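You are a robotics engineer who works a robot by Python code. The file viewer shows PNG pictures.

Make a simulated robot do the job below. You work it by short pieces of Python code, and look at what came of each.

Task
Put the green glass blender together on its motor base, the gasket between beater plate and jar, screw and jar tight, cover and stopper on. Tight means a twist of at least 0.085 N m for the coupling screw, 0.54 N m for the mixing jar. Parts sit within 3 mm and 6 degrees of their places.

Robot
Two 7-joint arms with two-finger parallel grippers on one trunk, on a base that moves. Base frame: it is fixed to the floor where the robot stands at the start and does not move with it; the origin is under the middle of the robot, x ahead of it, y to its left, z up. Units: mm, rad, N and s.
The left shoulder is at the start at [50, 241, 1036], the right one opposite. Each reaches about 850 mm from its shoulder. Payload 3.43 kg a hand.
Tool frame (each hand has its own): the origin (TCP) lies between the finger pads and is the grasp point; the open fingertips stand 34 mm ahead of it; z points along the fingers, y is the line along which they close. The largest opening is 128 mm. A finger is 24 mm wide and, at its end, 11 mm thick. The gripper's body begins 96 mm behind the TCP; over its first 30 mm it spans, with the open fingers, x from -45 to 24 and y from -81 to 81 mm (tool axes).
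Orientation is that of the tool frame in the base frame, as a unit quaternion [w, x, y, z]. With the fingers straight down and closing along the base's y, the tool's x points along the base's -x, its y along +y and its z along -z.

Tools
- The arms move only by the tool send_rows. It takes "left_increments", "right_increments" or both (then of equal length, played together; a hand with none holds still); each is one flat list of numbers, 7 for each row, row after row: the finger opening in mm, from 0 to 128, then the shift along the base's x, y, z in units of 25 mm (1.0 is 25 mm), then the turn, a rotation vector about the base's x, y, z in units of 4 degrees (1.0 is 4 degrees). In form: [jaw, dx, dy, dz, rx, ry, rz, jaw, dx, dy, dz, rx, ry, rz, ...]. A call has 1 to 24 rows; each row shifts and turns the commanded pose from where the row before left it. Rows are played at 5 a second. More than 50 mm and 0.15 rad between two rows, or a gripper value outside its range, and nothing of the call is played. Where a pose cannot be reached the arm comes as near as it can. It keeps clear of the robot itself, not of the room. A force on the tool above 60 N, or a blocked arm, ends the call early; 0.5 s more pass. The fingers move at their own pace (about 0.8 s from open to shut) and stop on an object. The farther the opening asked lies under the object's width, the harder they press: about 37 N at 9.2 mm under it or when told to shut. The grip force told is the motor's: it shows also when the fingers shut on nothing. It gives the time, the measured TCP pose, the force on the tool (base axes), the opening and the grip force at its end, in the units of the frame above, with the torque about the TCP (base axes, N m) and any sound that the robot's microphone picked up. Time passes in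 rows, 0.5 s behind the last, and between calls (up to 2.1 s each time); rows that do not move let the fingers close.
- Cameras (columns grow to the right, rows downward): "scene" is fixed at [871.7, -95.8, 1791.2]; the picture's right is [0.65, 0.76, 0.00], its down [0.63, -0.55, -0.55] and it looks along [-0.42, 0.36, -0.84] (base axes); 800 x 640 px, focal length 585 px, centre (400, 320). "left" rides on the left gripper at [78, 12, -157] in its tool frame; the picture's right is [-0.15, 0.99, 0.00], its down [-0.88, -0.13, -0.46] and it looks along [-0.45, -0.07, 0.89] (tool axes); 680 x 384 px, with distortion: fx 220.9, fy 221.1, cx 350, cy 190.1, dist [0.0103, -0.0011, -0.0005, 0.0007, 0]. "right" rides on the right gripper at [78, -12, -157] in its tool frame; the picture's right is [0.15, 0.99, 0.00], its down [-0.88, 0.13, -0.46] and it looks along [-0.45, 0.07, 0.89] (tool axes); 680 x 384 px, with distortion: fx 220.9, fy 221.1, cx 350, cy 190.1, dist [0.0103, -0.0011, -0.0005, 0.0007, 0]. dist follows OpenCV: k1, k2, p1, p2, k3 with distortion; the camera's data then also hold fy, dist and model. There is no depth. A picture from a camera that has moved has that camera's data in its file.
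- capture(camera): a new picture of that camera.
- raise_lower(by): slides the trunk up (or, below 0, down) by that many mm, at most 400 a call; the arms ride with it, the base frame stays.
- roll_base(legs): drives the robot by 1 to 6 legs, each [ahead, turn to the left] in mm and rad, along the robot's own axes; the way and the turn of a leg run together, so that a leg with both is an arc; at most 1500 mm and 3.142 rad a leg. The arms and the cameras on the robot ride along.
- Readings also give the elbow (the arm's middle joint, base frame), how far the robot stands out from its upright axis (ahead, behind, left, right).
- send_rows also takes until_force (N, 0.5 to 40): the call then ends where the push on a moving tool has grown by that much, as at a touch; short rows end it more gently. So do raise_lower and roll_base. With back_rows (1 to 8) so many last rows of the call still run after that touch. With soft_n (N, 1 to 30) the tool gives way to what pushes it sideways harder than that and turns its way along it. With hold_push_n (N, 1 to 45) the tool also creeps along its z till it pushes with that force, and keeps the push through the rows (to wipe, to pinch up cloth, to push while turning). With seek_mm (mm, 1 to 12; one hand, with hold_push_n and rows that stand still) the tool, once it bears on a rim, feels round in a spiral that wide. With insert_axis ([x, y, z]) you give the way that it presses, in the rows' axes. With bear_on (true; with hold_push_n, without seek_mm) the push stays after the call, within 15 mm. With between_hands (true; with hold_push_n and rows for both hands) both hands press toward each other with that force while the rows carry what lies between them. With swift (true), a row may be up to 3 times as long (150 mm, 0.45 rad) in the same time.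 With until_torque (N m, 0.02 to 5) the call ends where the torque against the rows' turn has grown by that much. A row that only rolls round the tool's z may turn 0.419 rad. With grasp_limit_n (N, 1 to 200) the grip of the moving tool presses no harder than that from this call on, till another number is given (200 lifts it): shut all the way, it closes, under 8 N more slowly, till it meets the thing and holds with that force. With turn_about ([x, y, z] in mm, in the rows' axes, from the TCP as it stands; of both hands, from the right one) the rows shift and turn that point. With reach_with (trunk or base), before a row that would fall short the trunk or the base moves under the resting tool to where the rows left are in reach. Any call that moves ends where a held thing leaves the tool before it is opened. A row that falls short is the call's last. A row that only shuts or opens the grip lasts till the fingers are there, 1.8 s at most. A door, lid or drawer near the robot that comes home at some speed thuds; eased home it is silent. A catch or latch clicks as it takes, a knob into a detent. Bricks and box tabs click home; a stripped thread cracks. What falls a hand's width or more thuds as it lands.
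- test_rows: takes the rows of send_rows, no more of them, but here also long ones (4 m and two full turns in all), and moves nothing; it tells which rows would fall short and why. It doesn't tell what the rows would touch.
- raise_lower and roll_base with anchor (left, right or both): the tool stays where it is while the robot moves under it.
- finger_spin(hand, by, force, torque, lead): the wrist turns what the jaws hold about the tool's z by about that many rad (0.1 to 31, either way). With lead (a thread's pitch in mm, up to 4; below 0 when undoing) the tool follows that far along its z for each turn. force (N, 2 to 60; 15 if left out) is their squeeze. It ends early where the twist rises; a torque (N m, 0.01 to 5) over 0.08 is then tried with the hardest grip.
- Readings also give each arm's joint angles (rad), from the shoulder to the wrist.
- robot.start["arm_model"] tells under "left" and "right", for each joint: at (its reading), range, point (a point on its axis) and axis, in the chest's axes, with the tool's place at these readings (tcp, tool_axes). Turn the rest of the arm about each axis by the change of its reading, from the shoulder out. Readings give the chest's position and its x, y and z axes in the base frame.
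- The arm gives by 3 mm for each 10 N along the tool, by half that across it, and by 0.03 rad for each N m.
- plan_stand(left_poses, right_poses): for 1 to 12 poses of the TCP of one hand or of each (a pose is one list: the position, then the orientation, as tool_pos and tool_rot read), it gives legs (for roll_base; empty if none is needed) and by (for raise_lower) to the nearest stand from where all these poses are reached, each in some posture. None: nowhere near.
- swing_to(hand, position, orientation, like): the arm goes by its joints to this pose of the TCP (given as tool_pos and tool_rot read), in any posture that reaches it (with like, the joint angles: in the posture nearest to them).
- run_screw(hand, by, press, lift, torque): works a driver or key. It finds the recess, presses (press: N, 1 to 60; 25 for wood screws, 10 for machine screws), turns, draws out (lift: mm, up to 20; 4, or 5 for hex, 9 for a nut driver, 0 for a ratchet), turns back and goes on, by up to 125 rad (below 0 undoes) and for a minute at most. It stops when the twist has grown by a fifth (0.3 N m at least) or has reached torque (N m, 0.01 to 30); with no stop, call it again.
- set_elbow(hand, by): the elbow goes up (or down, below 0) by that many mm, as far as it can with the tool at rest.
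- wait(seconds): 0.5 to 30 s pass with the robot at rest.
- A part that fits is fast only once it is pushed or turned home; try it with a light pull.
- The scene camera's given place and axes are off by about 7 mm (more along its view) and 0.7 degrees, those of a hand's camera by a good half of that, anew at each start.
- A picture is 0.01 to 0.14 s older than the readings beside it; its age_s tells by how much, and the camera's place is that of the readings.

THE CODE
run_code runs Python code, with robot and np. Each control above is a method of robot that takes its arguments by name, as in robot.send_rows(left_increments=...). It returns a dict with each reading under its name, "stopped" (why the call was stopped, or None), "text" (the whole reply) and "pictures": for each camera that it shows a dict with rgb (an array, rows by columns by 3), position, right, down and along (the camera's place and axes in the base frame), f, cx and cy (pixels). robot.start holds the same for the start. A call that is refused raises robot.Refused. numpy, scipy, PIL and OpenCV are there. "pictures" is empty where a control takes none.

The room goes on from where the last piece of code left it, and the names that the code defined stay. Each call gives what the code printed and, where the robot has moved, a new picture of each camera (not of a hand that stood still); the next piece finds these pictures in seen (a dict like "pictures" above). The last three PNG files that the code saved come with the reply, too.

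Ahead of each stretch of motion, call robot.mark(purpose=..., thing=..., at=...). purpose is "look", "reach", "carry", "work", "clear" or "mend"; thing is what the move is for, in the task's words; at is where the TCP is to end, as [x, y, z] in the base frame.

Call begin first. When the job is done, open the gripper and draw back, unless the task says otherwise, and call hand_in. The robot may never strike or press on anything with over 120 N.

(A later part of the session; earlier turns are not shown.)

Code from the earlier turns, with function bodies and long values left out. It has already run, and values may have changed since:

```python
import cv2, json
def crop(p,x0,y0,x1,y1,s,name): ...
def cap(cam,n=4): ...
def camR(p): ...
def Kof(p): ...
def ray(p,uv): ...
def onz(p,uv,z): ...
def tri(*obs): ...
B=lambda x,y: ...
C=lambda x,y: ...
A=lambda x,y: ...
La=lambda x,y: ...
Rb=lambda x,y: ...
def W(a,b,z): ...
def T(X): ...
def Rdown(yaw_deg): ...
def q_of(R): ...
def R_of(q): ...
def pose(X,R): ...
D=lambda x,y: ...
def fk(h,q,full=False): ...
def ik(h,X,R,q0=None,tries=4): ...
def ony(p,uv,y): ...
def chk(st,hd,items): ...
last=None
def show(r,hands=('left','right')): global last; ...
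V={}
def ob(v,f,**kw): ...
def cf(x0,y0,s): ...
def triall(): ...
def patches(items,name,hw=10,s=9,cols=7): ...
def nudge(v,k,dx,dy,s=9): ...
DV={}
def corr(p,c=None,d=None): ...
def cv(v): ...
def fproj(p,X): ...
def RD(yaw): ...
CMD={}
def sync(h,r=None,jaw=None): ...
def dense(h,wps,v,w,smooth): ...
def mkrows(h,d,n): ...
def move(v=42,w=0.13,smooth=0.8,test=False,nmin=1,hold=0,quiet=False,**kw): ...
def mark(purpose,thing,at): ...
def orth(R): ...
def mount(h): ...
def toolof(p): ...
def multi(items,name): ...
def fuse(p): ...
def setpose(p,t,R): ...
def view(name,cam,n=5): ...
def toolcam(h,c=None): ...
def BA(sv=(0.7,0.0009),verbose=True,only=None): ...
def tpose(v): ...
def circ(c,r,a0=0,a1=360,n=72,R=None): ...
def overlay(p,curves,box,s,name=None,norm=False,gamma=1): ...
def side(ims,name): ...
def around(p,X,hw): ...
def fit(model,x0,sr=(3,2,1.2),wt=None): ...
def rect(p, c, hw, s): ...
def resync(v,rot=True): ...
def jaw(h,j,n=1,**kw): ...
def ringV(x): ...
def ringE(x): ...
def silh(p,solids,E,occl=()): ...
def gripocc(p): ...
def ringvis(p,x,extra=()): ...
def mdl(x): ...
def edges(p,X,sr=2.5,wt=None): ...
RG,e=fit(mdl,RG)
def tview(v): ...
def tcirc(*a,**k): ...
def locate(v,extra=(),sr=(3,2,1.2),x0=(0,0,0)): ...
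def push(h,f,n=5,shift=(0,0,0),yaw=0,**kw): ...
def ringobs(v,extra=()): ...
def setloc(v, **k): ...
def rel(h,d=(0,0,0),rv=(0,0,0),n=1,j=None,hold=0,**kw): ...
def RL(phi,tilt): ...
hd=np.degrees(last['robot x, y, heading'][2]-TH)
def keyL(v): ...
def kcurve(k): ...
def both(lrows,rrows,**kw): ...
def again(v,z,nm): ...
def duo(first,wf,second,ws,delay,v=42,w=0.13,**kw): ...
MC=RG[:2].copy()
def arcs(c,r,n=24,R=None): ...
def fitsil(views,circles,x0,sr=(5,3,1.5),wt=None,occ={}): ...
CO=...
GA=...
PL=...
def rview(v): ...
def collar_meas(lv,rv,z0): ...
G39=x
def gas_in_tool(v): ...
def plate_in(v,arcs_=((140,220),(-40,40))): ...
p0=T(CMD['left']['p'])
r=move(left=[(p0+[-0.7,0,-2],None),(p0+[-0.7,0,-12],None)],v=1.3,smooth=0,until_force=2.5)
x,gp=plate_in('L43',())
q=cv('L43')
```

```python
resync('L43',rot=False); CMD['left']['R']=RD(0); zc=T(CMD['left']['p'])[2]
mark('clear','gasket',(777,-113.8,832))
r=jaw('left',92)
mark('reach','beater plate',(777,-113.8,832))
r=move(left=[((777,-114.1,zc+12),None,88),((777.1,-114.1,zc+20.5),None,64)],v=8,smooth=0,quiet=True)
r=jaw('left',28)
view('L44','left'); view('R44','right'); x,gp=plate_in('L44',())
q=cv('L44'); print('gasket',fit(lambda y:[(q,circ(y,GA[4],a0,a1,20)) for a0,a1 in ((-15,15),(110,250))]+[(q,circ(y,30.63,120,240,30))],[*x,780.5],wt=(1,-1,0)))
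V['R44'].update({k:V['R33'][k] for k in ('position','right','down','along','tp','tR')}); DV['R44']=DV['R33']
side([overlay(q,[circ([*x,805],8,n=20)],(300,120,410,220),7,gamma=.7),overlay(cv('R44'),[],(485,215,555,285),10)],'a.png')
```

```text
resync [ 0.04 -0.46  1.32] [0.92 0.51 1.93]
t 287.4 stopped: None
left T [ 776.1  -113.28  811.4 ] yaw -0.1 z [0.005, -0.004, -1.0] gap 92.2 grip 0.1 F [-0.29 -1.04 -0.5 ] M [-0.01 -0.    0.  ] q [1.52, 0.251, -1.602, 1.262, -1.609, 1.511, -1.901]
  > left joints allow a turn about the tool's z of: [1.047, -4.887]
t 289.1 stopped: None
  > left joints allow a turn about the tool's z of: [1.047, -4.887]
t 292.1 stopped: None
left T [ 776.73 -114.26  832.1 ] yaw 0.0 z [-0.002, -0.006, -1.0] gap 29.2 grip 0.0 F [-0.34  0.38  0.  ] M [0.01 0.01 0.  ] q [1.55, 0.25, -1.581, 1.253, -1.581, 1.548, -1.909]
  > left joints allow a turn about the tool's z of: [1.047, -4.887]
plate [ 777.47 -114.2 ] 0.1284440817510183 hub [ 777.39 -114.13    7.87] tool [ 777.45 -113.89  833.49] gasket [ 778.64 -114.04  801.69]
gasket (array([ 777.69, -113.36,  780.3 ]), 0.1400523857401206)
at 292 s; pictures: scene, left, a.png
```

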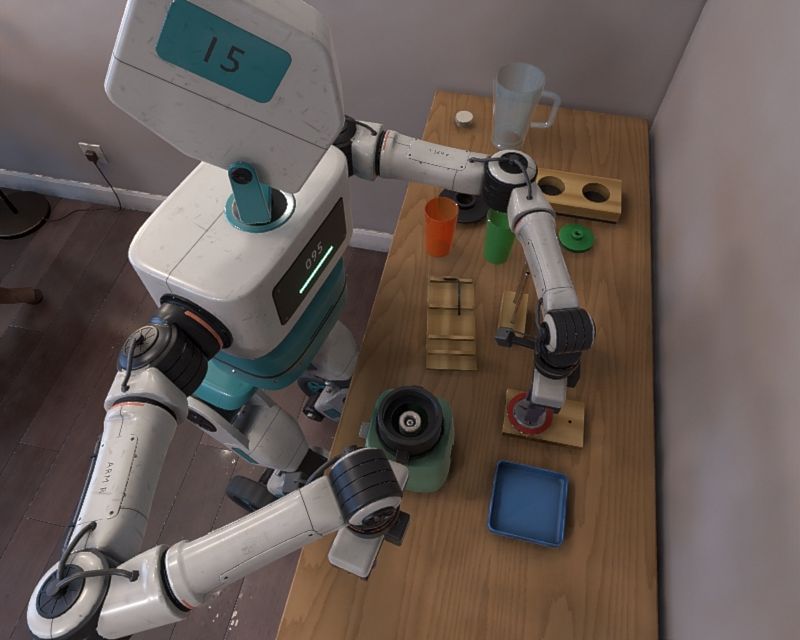

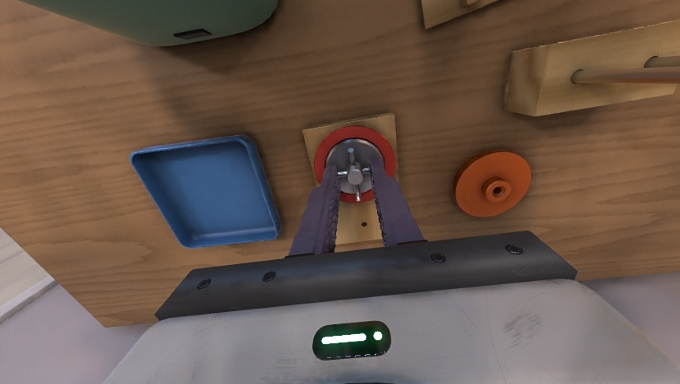

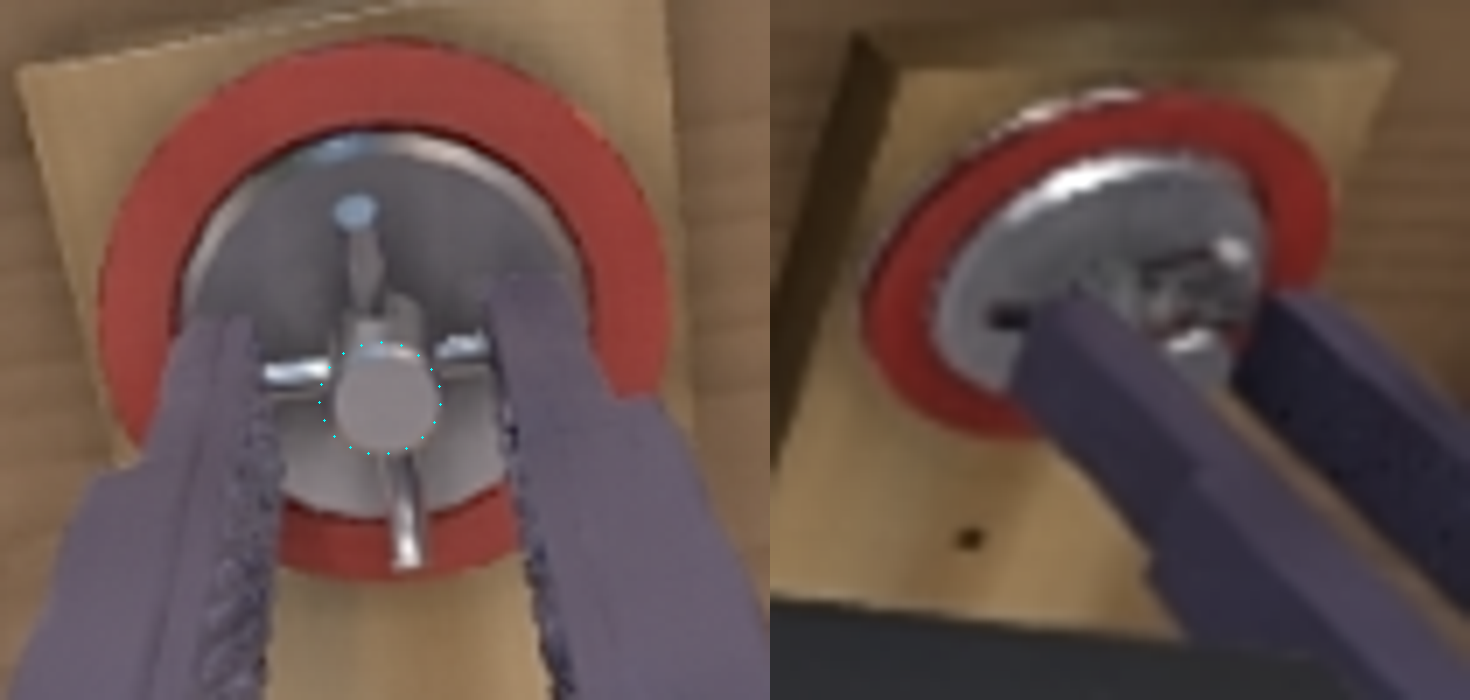

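```python
resync('L44')
r=move(left=[((777.5,-113.7,832),0)],v=2,quiet=True)
r=jaw('left',0,grasp_limit_n=30)
view('L45','left')
def pg_in_tool(v):
    q=tview(v); R_=lambda x:cv2.Rodrigues(np.array([0,x[3]/40,0]))[0]
    print(v,'gasket',fit(lambda x:[(q,tcirc(x[:3],GA[4],a0,a1,30)) for a0,a1 in ((-85,85),)]+[(q,tcirc(x[:3],GA[4],174,186,8))],[0,0,52],wt=(1,-1,0)),'hub',fit(lambda x:[(q,tcirc([x[0],x[1],27],7.8,a0,a1,12)) for a0,a1 in ((-50,50),(130,230))],[0,0],(1.5,1)))
pg_in_tool('L45')
if 12<r['left_finger_gap']<17:
    mark('carry','beater plate with gasket',(*MC,947))
    r=move(left=[((777.5,-113.7,858),0)],v=9,quiet=True)
    print(T(r['left_contact_force']))
    r=move(left=[((765,-120,950),0),((690,-160,1012),0),((595,-210,1012),0),((*MC,990),0)],v=36,smooth=0.7)
    view('L46','left'); view('R46','right'); pg_in_tool('L46')
    V['R46'].update({k:V['R33'][k] for k in ('position','right','down','along','tp','tR')}); DV['R46']=DV['R33']
    side([overlay(cv('L46'),[],(280,85,425,225),4.5,gamma=.7),overlay(cv('R46'),[],(470,90,680,240),4,gamma=.7)],'a.png')
```

```text
resync [0.35 0.21 0.27] [-4.73  2.    0.82]
t 292.7 stopped: None
  > left joints allow a turn about the tool's z of: [1.047, -4.887]
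t 293.9 stopped: None
left T [ 776.68 -112.34  831.6 ] yaw 0.0 z [0.006, -0.002, -1.0] gap 15.1 grip 24.8 F [0.12 0.16 0.5 ] M [ 0.04 -0.02  0.02] q [1.55, 0.253, -1.585, 1.265, -1.59, 1.543, -1.901]
  > left joints allow a turn about the tool's z of: [1.047, -4.887]
L45 gasket (array([-0.29,  0.03, 51.64]), 0.11739321644808465) hub (array([-0.1 , -0.19]), 0.09917070556559343)
t 295.3 stopped: None
  > left joints allow a turn about the tool's z of: [1.047, -4.887]
[ 0.16 -0.62 -1.1 ]
t 298.0 stopped: None
left T [ 572.55 -221.14  988.1 ] yaw 0.0 z [0.001, -0.003, -1.0] gap 15.1 grip 24.5 F [ 0.12 -0.34 -1.4 ] M [ 0.01  0.   -0.03] q [1.89, -0.065, -1.449, 1.477, -1.262, 1.695, -1.332]
  > left joints allow a turn about the tool's z of: [1.571, -4.887]
   cmd [ 572.35 -221.64  990.  ] elbow [ 622.24   71.8  1181.5 ]
L46 gasket (array([ 0.16, -0.05, 50.84]), 0.1593957356019895) hub (array([-0.24, -0.06]), 0.13954981368717828)
at 298 s; pictures: scene, left, a.png
```

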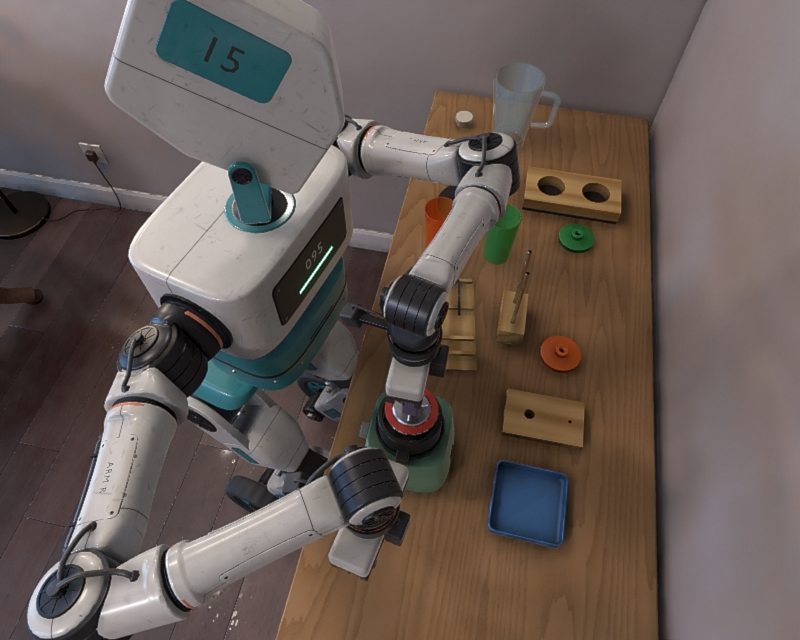

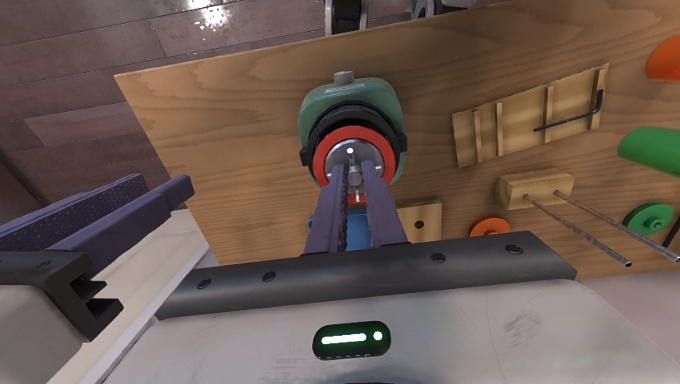

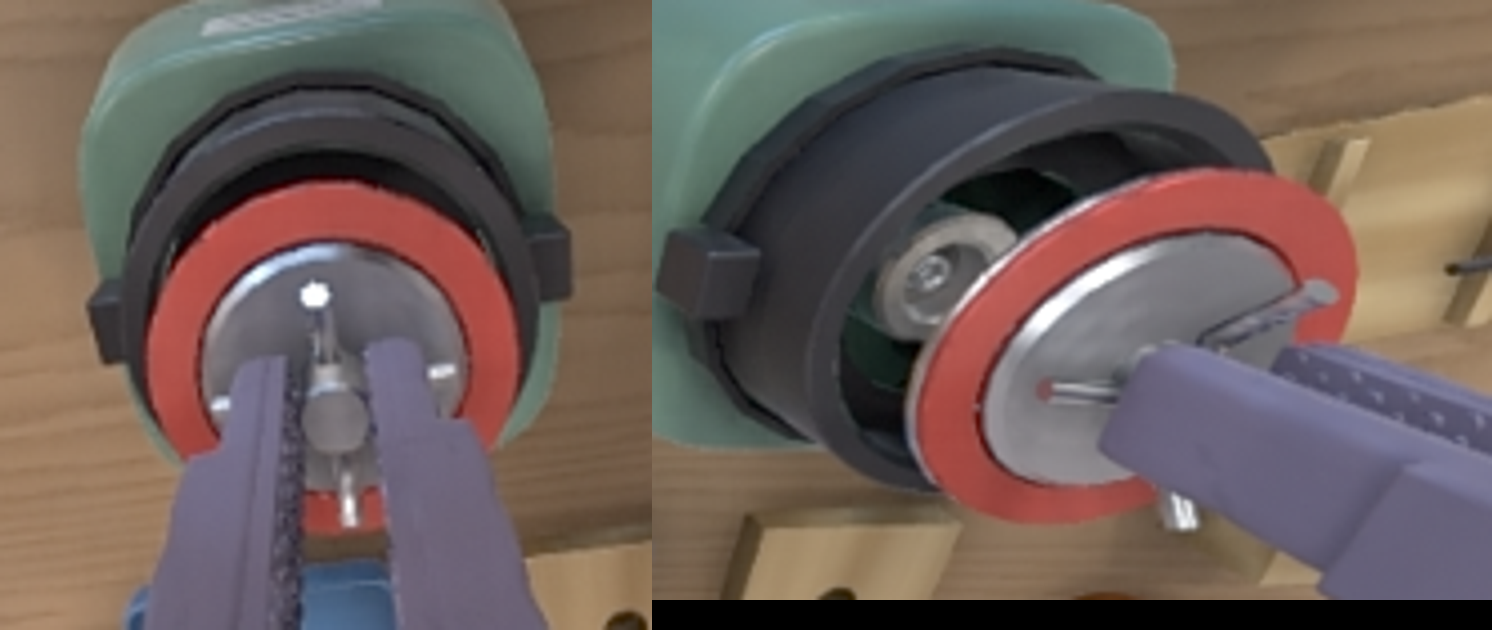

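```python
def same(v,src='R33'): V[v].update({k:V[src][k] for k in ('position','right','down','along','tp','tR')}); DV[v]=DV[src]
qr=cv('R39'); CC,e=fit(lambda x:[(qr,circ([MC[0]+x[0],MC[1]+x[1],x[2]],x[3],-30,150,60)),(cv('S39'),circ([MC[0]+x[0],MC[1]+x[1],x[2]],x[3],40,140,20))],[0,0,913,51.7]); print('collar top',CC,e)
def off(lv,rv):
    same(rv); qr=cv(rv); ql=cv(lv); tp,tR=tpose(lv); gl=T(tp+tR@np.array([-0.1,0,51.4]))
    c,e=fit(lambda x:[(ql,circ([x[0],x[1],CC[2]],CC[3],a0,a1,20)) for a0,a1 in ((70,80),(105,150),(210,255),(280,290))]+[(ql,circ([x[0],x[1],CC[2]+1],x[2],130,230,30))],[*MC,45],(2,1.2,1))
    c2,e2=fit(lambda x:[(ql,ringE(RG)[i]+W(x[0],x[1],0)) for i in list(range(61,67))],[0,0],(2,1.2,1))
    g,e3=fit(lambda x:[(qr,circ(x,GA[4],a0,a1,30)) for a0,a1 in ((130,250),(250,370))]+[(qr,circ(x,30.63,140,360,40))],gl,wt=(1,-1,0))
    print('left: gasket',gl,'collar',c,e,'ring shift',c2,e2,' off',gl[:2]-c[:2]); print('right: gasket',g,e3,'off',g[:2]-MC-CC[:2])
    side([overlay(ql,[circ([*c[:2],CC[2]],CC[3]),circ([*c[:2],CC[2]+1],c[2])],(280,90,425,225),5,gamma=.6),overlay(qr,[circ(g,GA[4]),circ([*(MC+CC[:2]),CC[2]],CC[3])],(490,100,660,230),4.3,gamma=.7)],'a.png')
    return gl[:2]-c[:2],g[:2]-MC-CC[:2]
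o1,o2=off('L46','R46'); resync('L46')
r=move(left=[((*(T(CMD['left']['p'])[:2]-np.clip((o1+o2)/2,-1,1)),974),0)],v=6)
view('L47','left'); view('R47','right'); o1,o2=off('L47','R47')
```

```text
collar top [ -0.26   0.36 912.64  51.74] 0.14234094239034203
left: gasket [ 572.62 -221.84  937.63] collar [ 570.48 -222.25   43.01] 0.09464784209812394 ring shift [-0.88 -0.42] 0.194598238886392  off [2.14 0.41]
right: gasket [ 572.76 -224.11  939.41] 0.2653153111946527 off [ 0.66 -2.84]
resync [ 0.13 -0.07 -0.97] [-2.57 -0.85  1.3 ]
t 299.6 stopped: None
left T [ 571.45 -219.44  974.3 ] yaw 0.0 z [0.001, -0.003, -1.0] gap 15.1 grip 25.1 F [-0.04  0.28 -1.2 ] M [-0.02  0.02 -0.01] q [1.868, -0.059, -1.468, 1.504, -1.281, 1.67, -1.318]
  > left joints allow a turn about the tool's z of: [1.571, -4.712]
   cmd [ 571.48 -220.71  974.  ] elbow [ 626.24   71.78 1175.6 ]
left: gasket [ 571.69 -219.85  923.39] collar [ 571.16 -221.01   45.04] 0.0751656376645737 ring shift [-0.05  0.58] 0.10957981741691405  off [0.53 1.16]
right: gasket [ 571.2  -222.82  924.74] 0.2207887730208935 off [-0.9  -1.54]
at 300 s; pictures: scene, left, a.png
```

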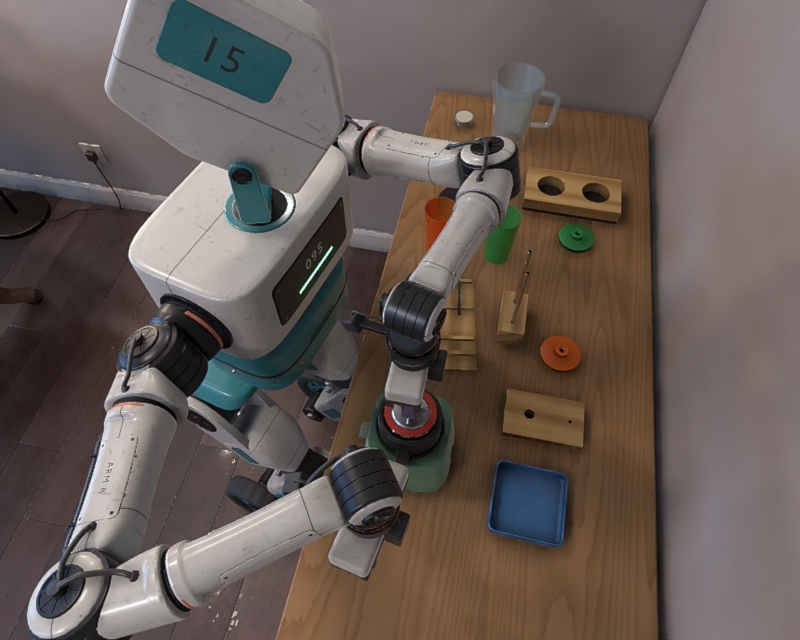

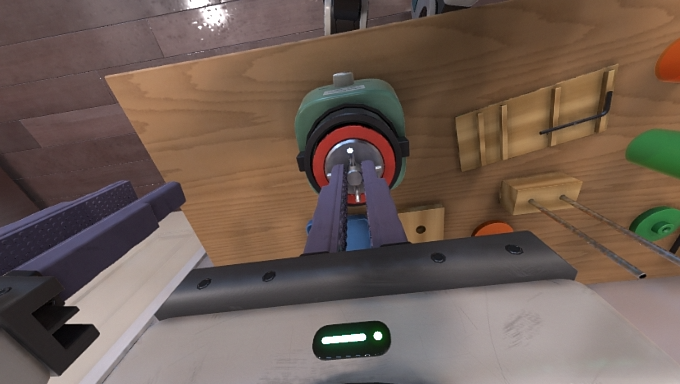

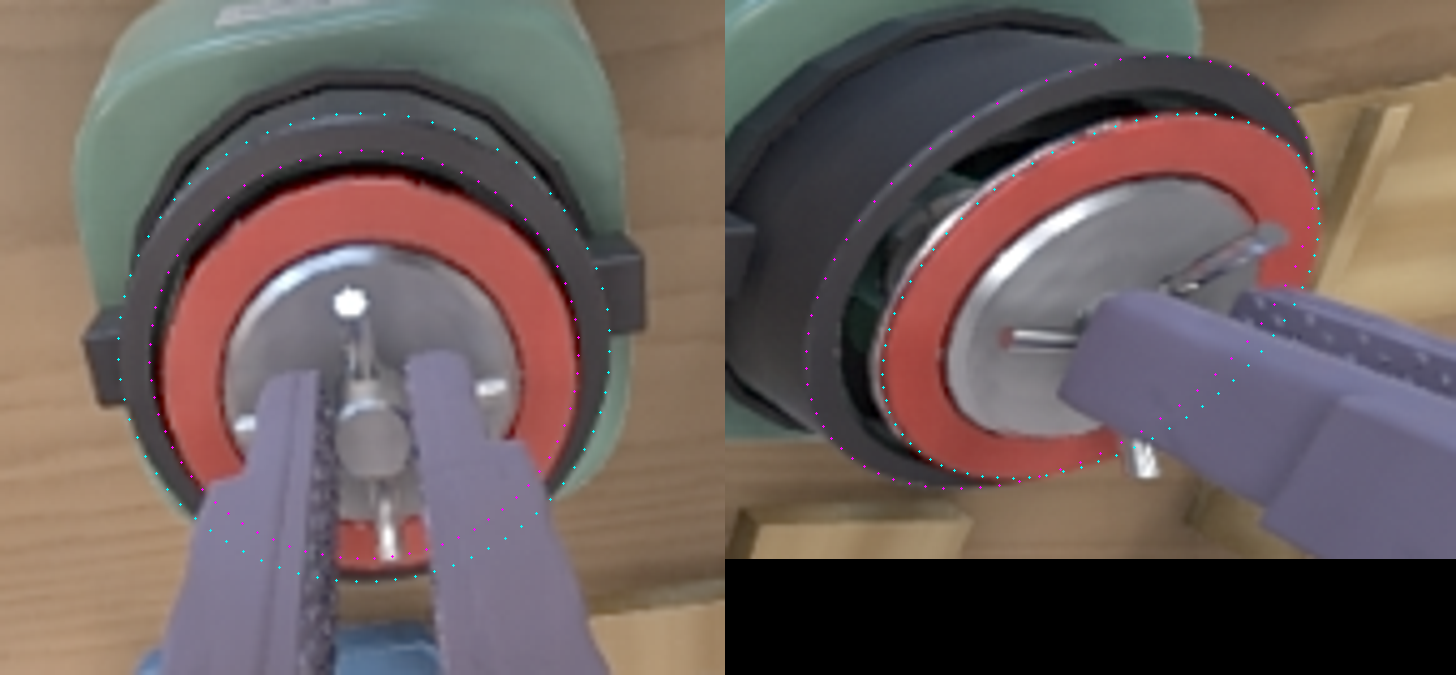

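```python
p0=T(CMD['left']['p'])
r=move(left=[(p0+[-0.1,-0.9,-3],None),(p0+[-0.1,-0.9,-38],None)],v=2.2,smooth=0,until_force=4)
view('L48','left'); view('R48','right'); pg_in_tool('L48'); same('R48'); print(T(tpose('L48')[0]))
side([overlay(cv('L48'),[],(280,95,430,235),5,gamma=.6),overlay(cv('R48'),[],(490,100,660,230),4.3,gamma=.6)],'a.png')
```

```text
t 303.1 stopped: stopped in row 15 (left hand): the force on the tool changed by as much as was asked; the commanded pose now lies on the row's line, as far along as the tool got
left T [ 570.79 -220.31  952.1 ] yaw 0.0 z [0.001, -0.003, -1.0] gap 15.1 grip 25.0 F [0.28 0.54 0.1 ] M [-0.04 -0.01  0.  ] q [1.831, -0.056, -1.499, 1.534, -1.316, 1.632, -1.306]
  > left joints allow a turn about the tool's z of: [1.571, -4.712]
  > stopped in row 15 (left hand): the force on the tool changed by as much as was asked; the commanded pose now lies on the row's line, as far along as the tool got
   cmd [ 570.79 -220.31  952.1 ] elbow [ 628.64   75.61 1164.8 ]
L48 gasket (array([-1.25, -0.11, 52.86]), 0.10471302337256584) hub (array([0.01, 0.13]), 0.09836112825460366)
[ 571.15 -221.07  951.85]
at 303 s; pictures: scene, left, a.png
```

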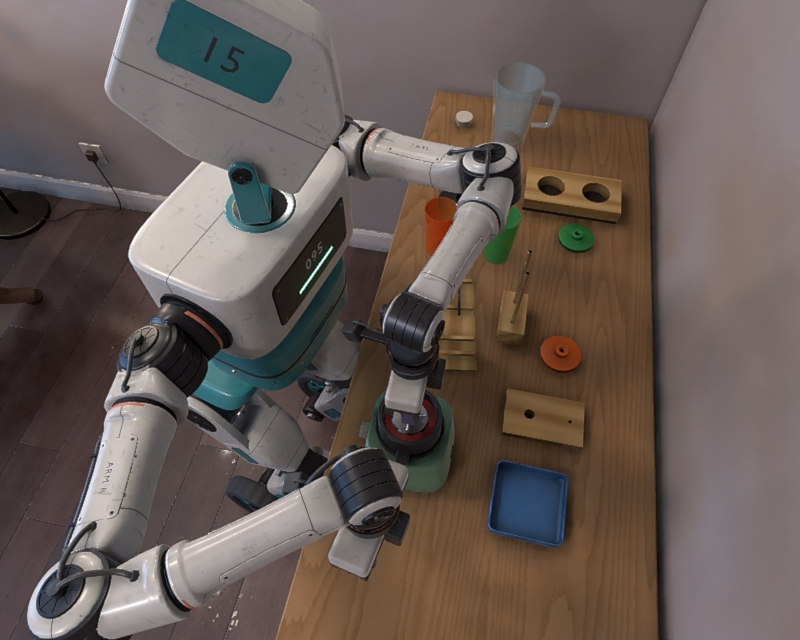

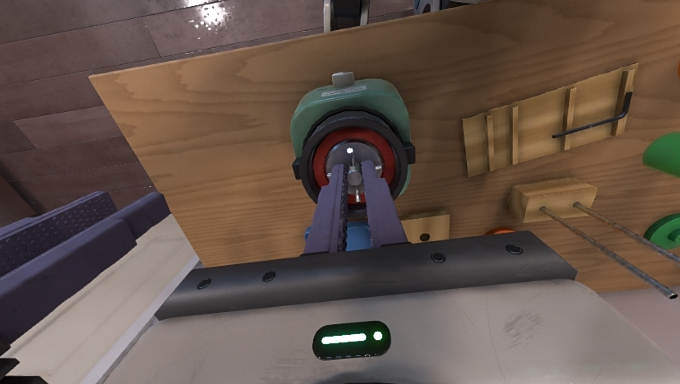

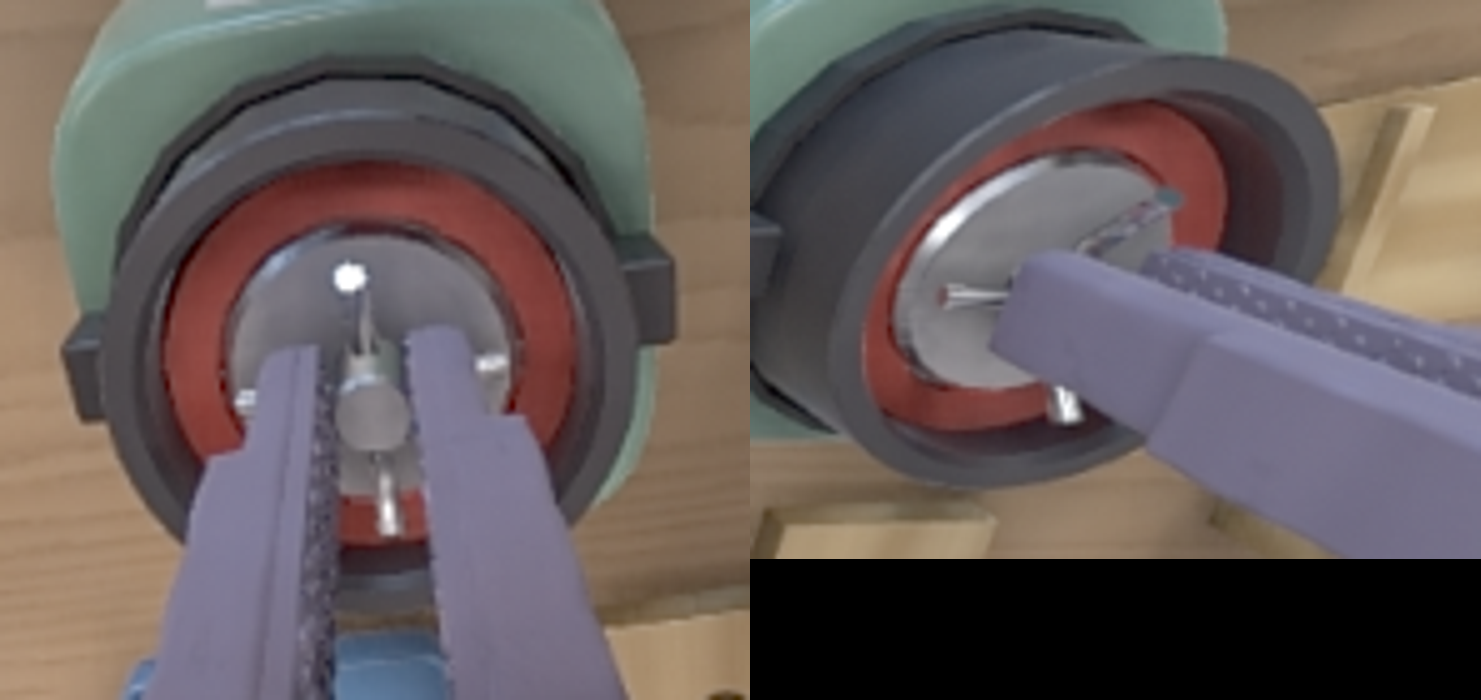

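```python
c=MC+CC[:2]
cs=[circ([*c,895.3],43),circ([*c,895.3],31),circ([*c,887.5],43)]
cs2=[circ([*CO[:2],CO[3]-(CC[2]-895.3)],43),circ([*CO[:2],CO[3]-(CC[2]-895.3)],31)]
side([overlay(cv('R39'),cs,(490,100,640,225),5,gamma=.5),overlay(cv('L4'),cs2,(548,36,680,170),5,gamma=.5)],'a.png')
side([overlay(cv('S39'),[],(445,55,570,160),9)],'b.png')
side([overlay(cv('S39'),[],(425,175,500,235),9,gamma=.6),overlay(cv('L1'),[],(480,0,585,55),7,gamma=.6)],'c.png')
```

```text
at 303 s; pictures: a.png, b.png, c.png
```

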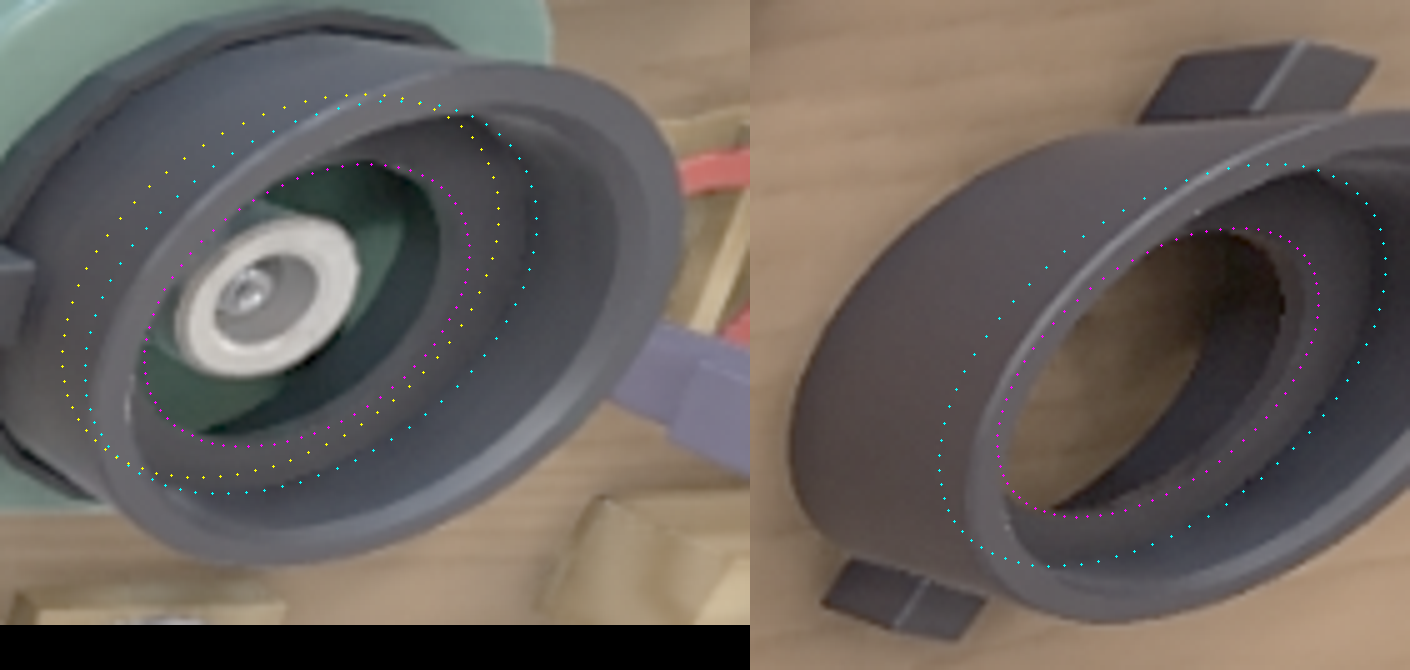

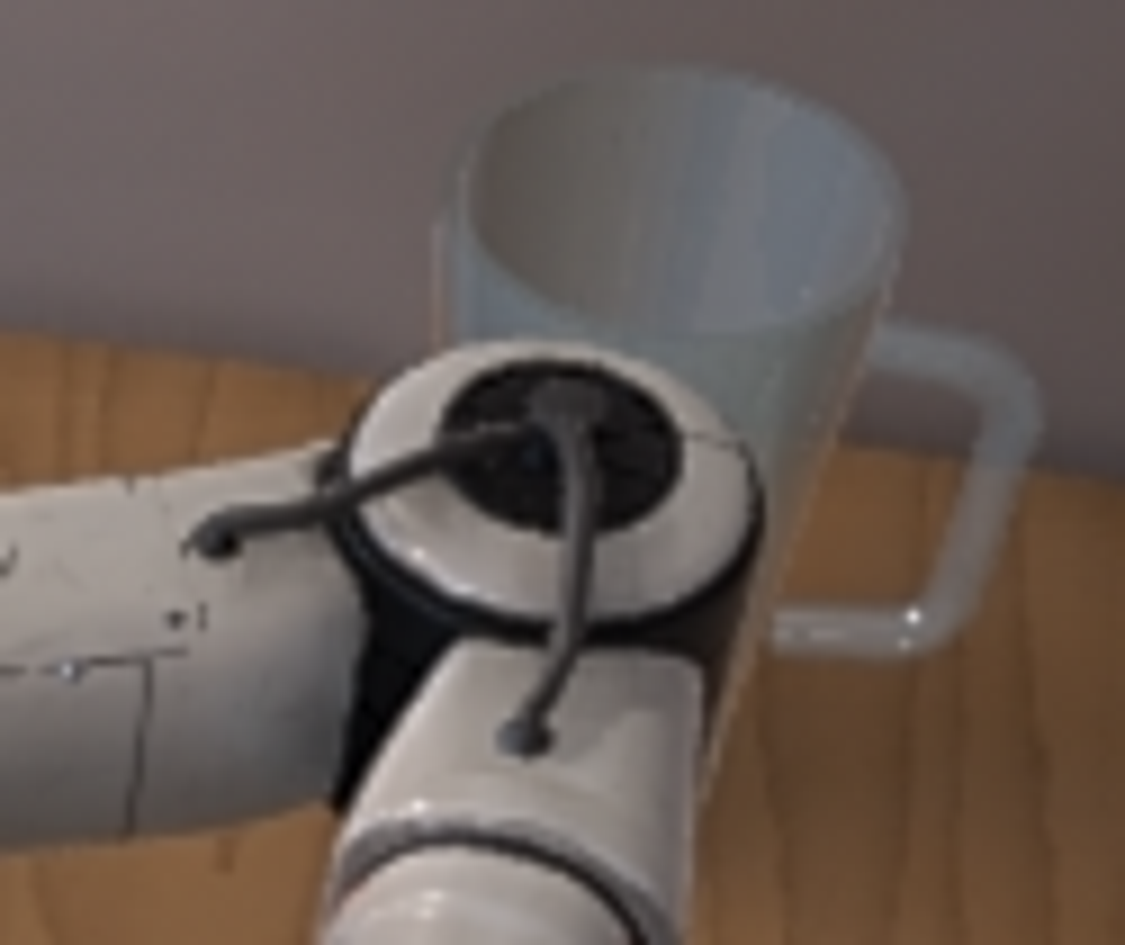

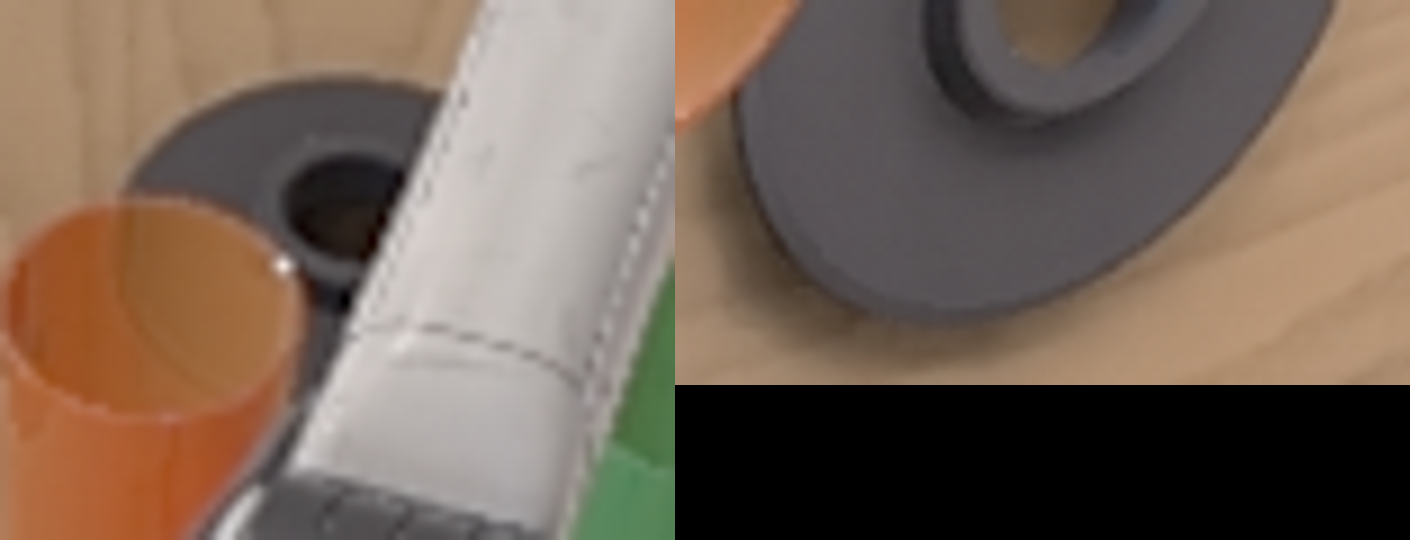

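```python
mark('work','beater plate',(*MC,950))
r=push('left',8,n=6)
view('L49','left'); view('R49','right'); same('R49'); print(T(tpose('L49')[0]))
for v in ('R48','R49'):
    qr=cv(v); print(v,fit(lambda x:[(qr,circ([x[0],c[1],x[1]],GA[4],a0,a1,30)) for a0,a1 in ((110,175),(-30,0))]+[(qr,circ([x[0],c[1],x[1]],30.63,140,350,40))],[c[0],899],wt=(1,-1,0)))
cs=[circ([*c,892.5],43),circ([*c,898.5],41.85)]
side([overlay(cv('R39'),cs,(490,100,640,225),5,gamma=.5),overlay(cv('R49'),cs,(490,100,640,225),5,gamma=.5)],'a.png')
q=cv('S0')
jb=T(onz(q,A(393,357),758)); print('jar bottom',jb)
for z in (940,960,980,1000): print(T(onz(q,A(441,113),z)))
overlay(q,[circ(jb,42),circ([jb[0],jb[1],960],57)],(480,55,570,160),10,'b.png')
```

```text
t 304.4 stopped: None
left T [ 570.79 -220.31  952.1 ] yaw 0.0 z [0.001, -0.003, -1.0] gap 15.1 grip 24.9 F [-0.02  0.64  6.6 ] M [0.04 0.03 0.01] q [1.829, -0.056, -1.499, 1.532, -1.316, 1.634, -1.306]
  > left joints allow a turn about the tool's z of: [1.571, -4.712]
[ 571.13 -221.05  951.86]
R48 (array([572.16, 899.78]), 0.1896621087098515)
R49 (array([572.37, 899.45]), 0.1488064044362281)
jar bottom [648.56 656.33 758.  ]
[649.18 652.11 940.  ]
[648.97 622.64 960.  ]
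[648.75 593.17 980.  ]
[ 648.53  563.69 1000.  ]
at 304 s; pictures: scene, a.png, b.png
```

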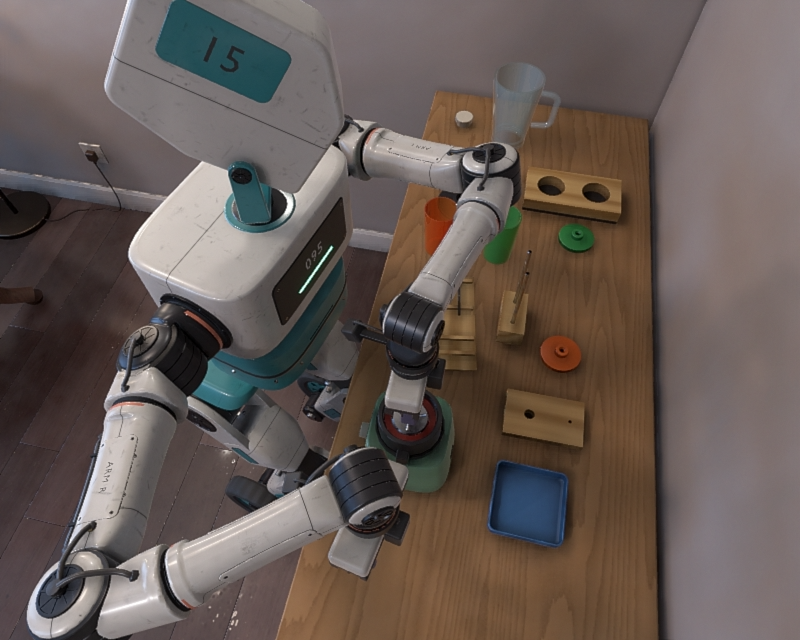

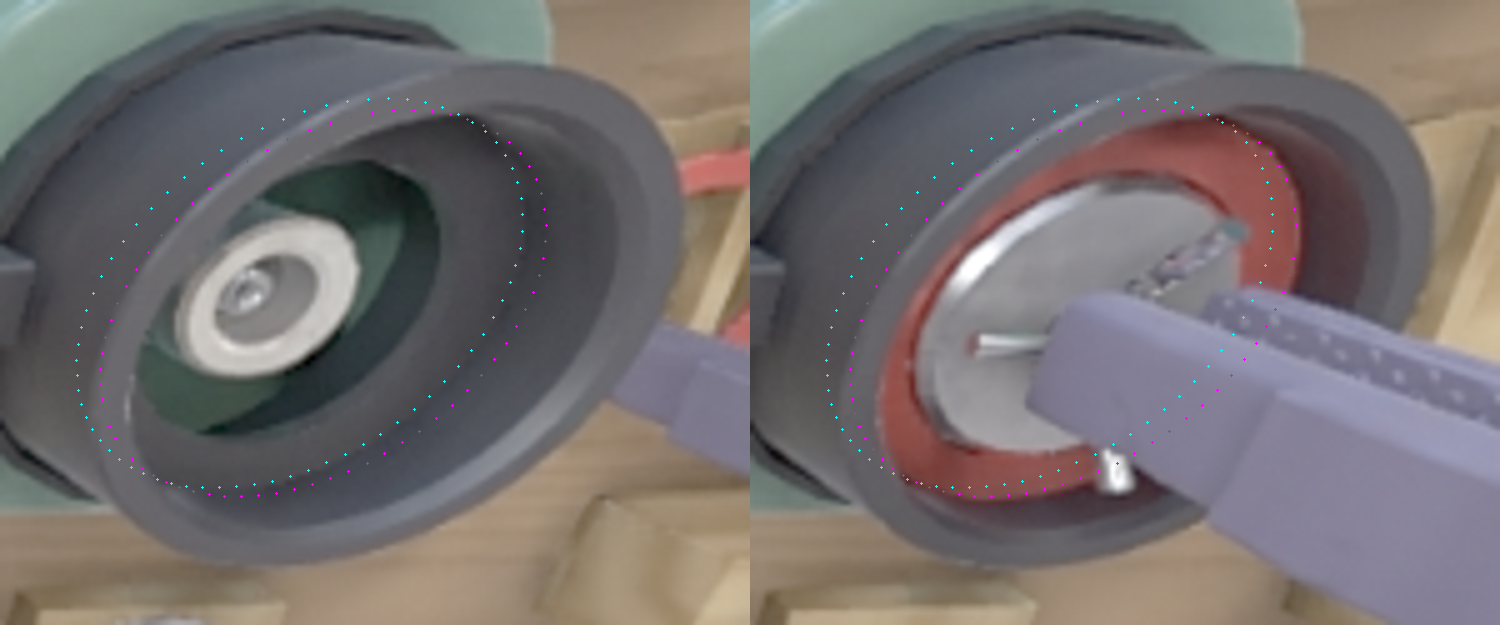

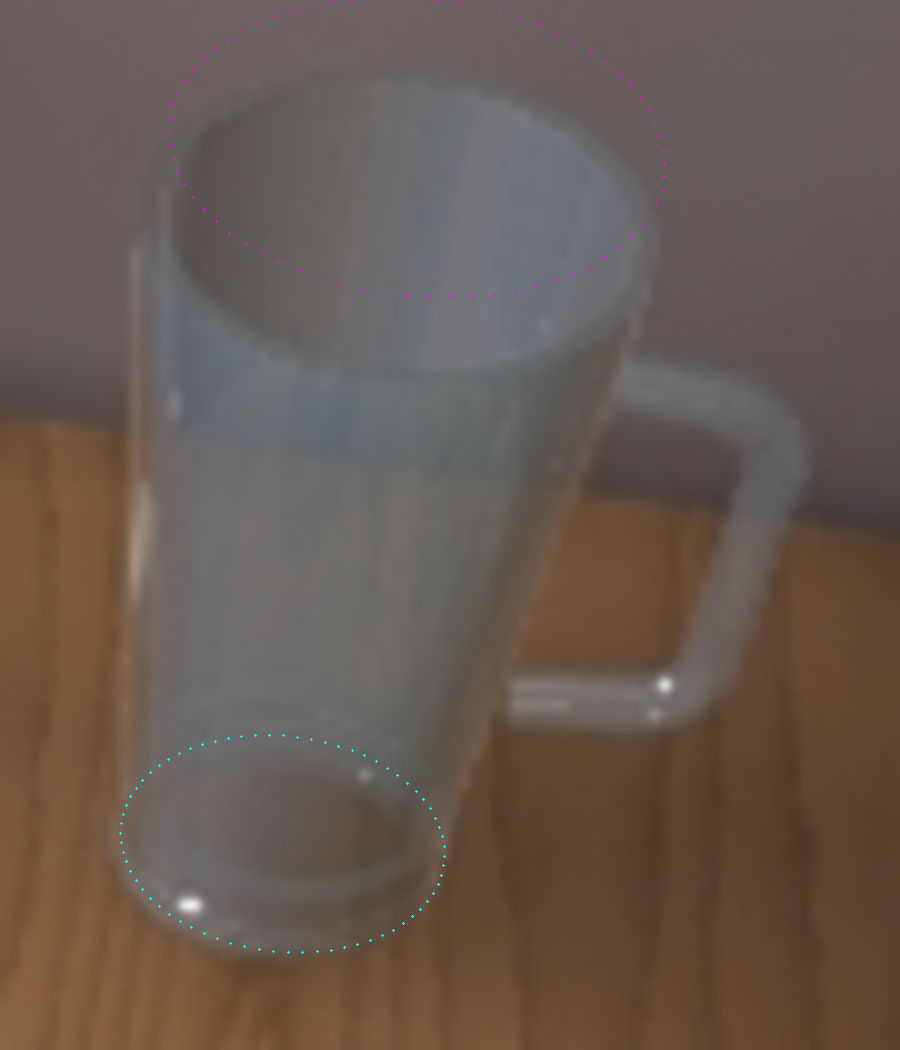

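```python
mark('clear','beater plate',(*MC,1052))
r=rel('left',(0,0,2),n=2,j=28,hold=2)
r=robot.raise_lower(by=100); show(r); sync('left'); sync('right')
view('L50','left'); view('R50','right'); view('S50','scene'); resync('L50'); resync('R50')
q=cv('L50'); print(fit(lambda x:[(q,circ(x,30.63,90,270,40))],[*c,899.4],wt=(1,-1,0)))
side([overlay(q,[circ([*c,899.4],30.63)],(295,85,410,195),6,gamma=.7),overlay(cv('S50'),[circ([*c,899.4],30.63)],(370,380,450,460),8)],'a.png')
JP=np.array([648.5,653.])
wp=[((590,-100,1060),30,60),((630,300,1070),70,128),((*JP,1060),90,128),((*JP,1005),90,128)]
move(left=wp,test=True)
st=T(last['chest position']); print(st)
chk(st,hd,[('left','jar',(*JP,951),90),('left','transit',(600,180,1135),170),('left','motor',(*MC,1135),250),('left','motor',(*MC,1090),-70),('left','stopper',(527,715,800),90)])
```

```text
t 305.3 stopped: None
left T [ 570.83 -220.59  949.1 ] yaw 0.2 z [0.001, 0.004, -1.0] gap 27.9 grip 0.1 F [ 0.15 -1.12  1.3 ] M [-0.03 -0.02 -0.06] q [1.827, -0.061, -1.503, 1.525, -1.314, 1.637, -1.307]
  > left joints allow a turn about the tool's z of: [1.571, -4.712]
t 307.1 stopped: None
left T [ 570.72 -221.39 1047.7 ] yaw 0.0 z [0.001, 0.004, -1.0] gap 27.9 grip 0.1 F [0.74 0.32 0.4 ] M [-0.01  0.02 -0.01] q [1.827, -0.063, -1.506, 1.525, -1.316, 1.635, -1.309]
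right T [ 566.8  -430.58 1064.4 ] yaw -9.7 z [-0.003, -0.003, -1.0] gap 38.2 grip 0.0 F [ 0.44 -0.58  0.9 ] M [-0.01 -0.01 -0.01] q [1.969, 1.121, -1.658, 1.963, -1.306, 1.756, -2.339]
resync [ 0.5  -0.22  1.04] [1.93 0.87 0.82]
resync [-0.36  0.15  0.3 ] [-0.35 -1.03 -0.12]
(array([ 570.17, -221.16,  908.23]), 0.06772186835128585)
every row is in reach
[ 244.98  -45.6  1183.1 ]
left jar 90 [ 1.14  1.71 -1.25  0.94 -1.46  1.52 -2.1 ] 0.0 0.48 [ 400.3   483.6  1199.31]
left transit 170 [ 2.55  1.24 -1.94  2.2  -0.98  1.85  1.04] 0.0 0.15 [ 484.22  441.09 1276.94]
left motor 250 [ 2.48 -0.15 -1.99  1.39 -0.56  1.36  2.66] 0.0 0.25 [ 523.48   71.44 1417.17]
left motor -70 [ 1.96 -0.06 -1.52  1.47 -1.19  1.63 -2.58] 0.0 0.34 [ 617.85   74.46 1299.61]
left stopper 90 [ 0.96  1.67 -2.04  0.72 -0.6   1.   -2.61] 0.0 0.39 [ 404.31  483.33 1183.36]
at 307 s; pictures: scene, right, left, a.png
```

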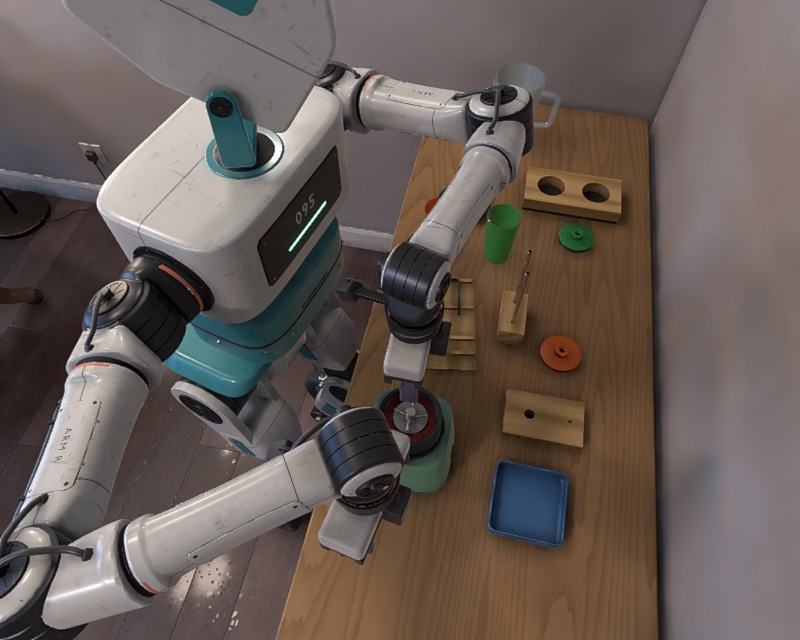

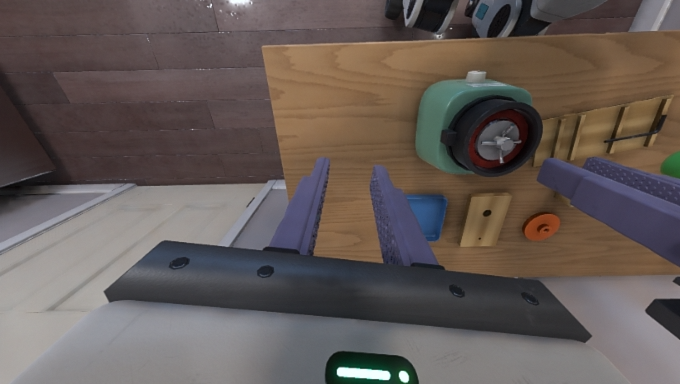

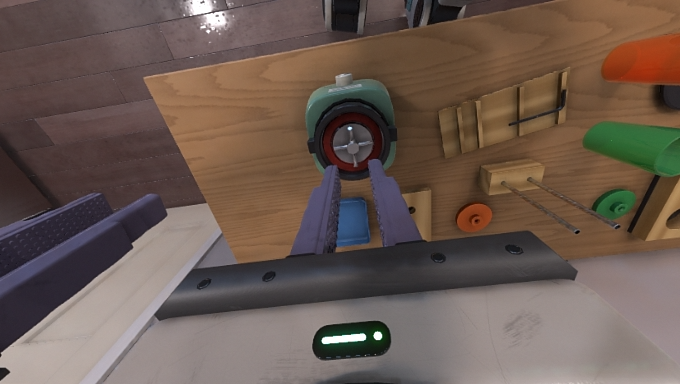

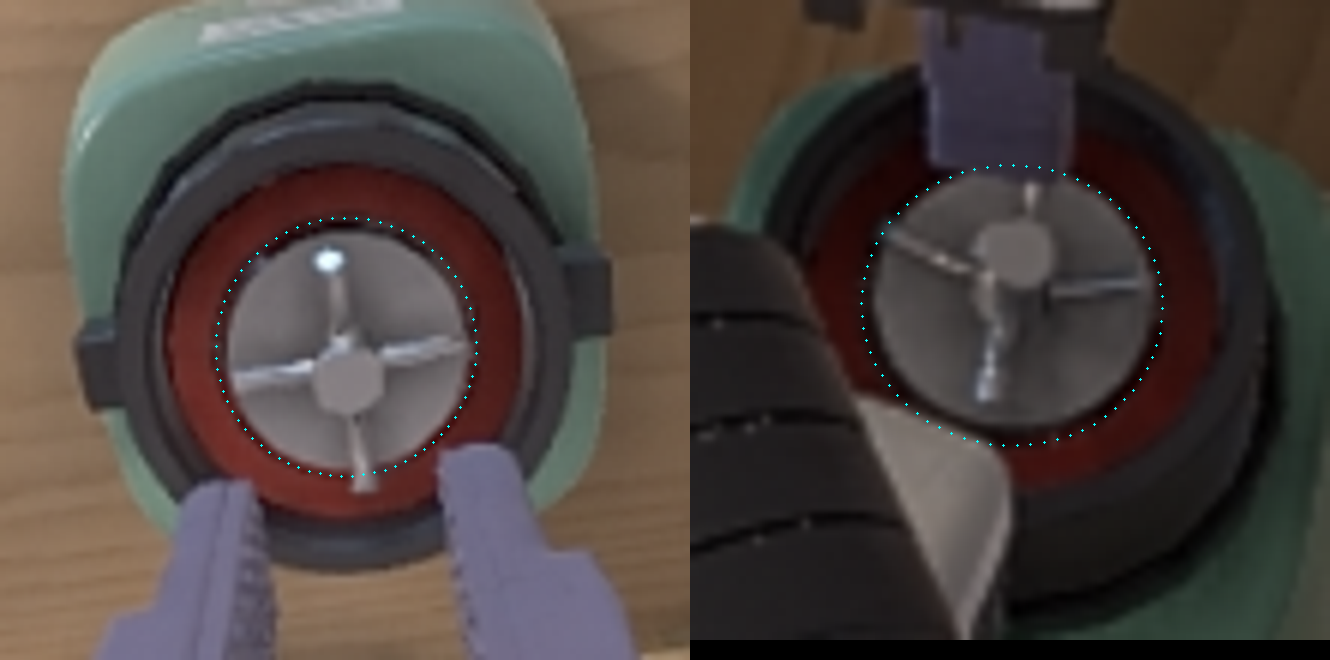

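```python
mark('reach','mixing jar',(*JP,951))
r=move(left=wp,right=[((565,-475,1050),-10,40)])
view('L51','left'); view('R51','right'); view('S51','scene')
q=cv('L51'); cs=[circ([*JP,758],42),circ([*JP,939],58.5)]
overlay(q,cs,(210,70,450,240),6,'a.png')
overlay(q,[],(280,0,520,170),5,'b.png',gamma=.7)
```

```text
t 313.4 stopped: None
left T [ 648.48  653.88 1003.9 ] yaw 90.0 z [0.0, 0.0, -1.0] gap 127.7 grip 0.1 F [ 0.84 -0.88  0.  ] M [-0.    0.01  0.  ] q [1.292, 1.681, -1.117, 0.904, -1.656, 1.726, -2.121]
right T [ 564.29 -473.96 1048.5 ] yaw -9.6 z [-0.003, -0.003, -1.0] gap 38.2 grip 0.1 F [-0.68  0.26 -0.1 ] M [ 0.01 -0.01  0.01] q [1.941, 1.199, -1.679, 1.906, -1.365, 1.752, -2.484]
  > left joints allow a turn about the tool's z of: [0.873, -5.061]
  > right joints allow a turn about the tool's z of: [5.411, -0.524]
   cmd [ 648.5  653.  1005. ] elbow [ 407.27  483.21 1195.2 ]
   cmd [ 565. -475. 1050.] elbow [ 295.83 -595.13 1226.9 ]
at 313 s; pictures: scene, right, left, a.png, b.png
```

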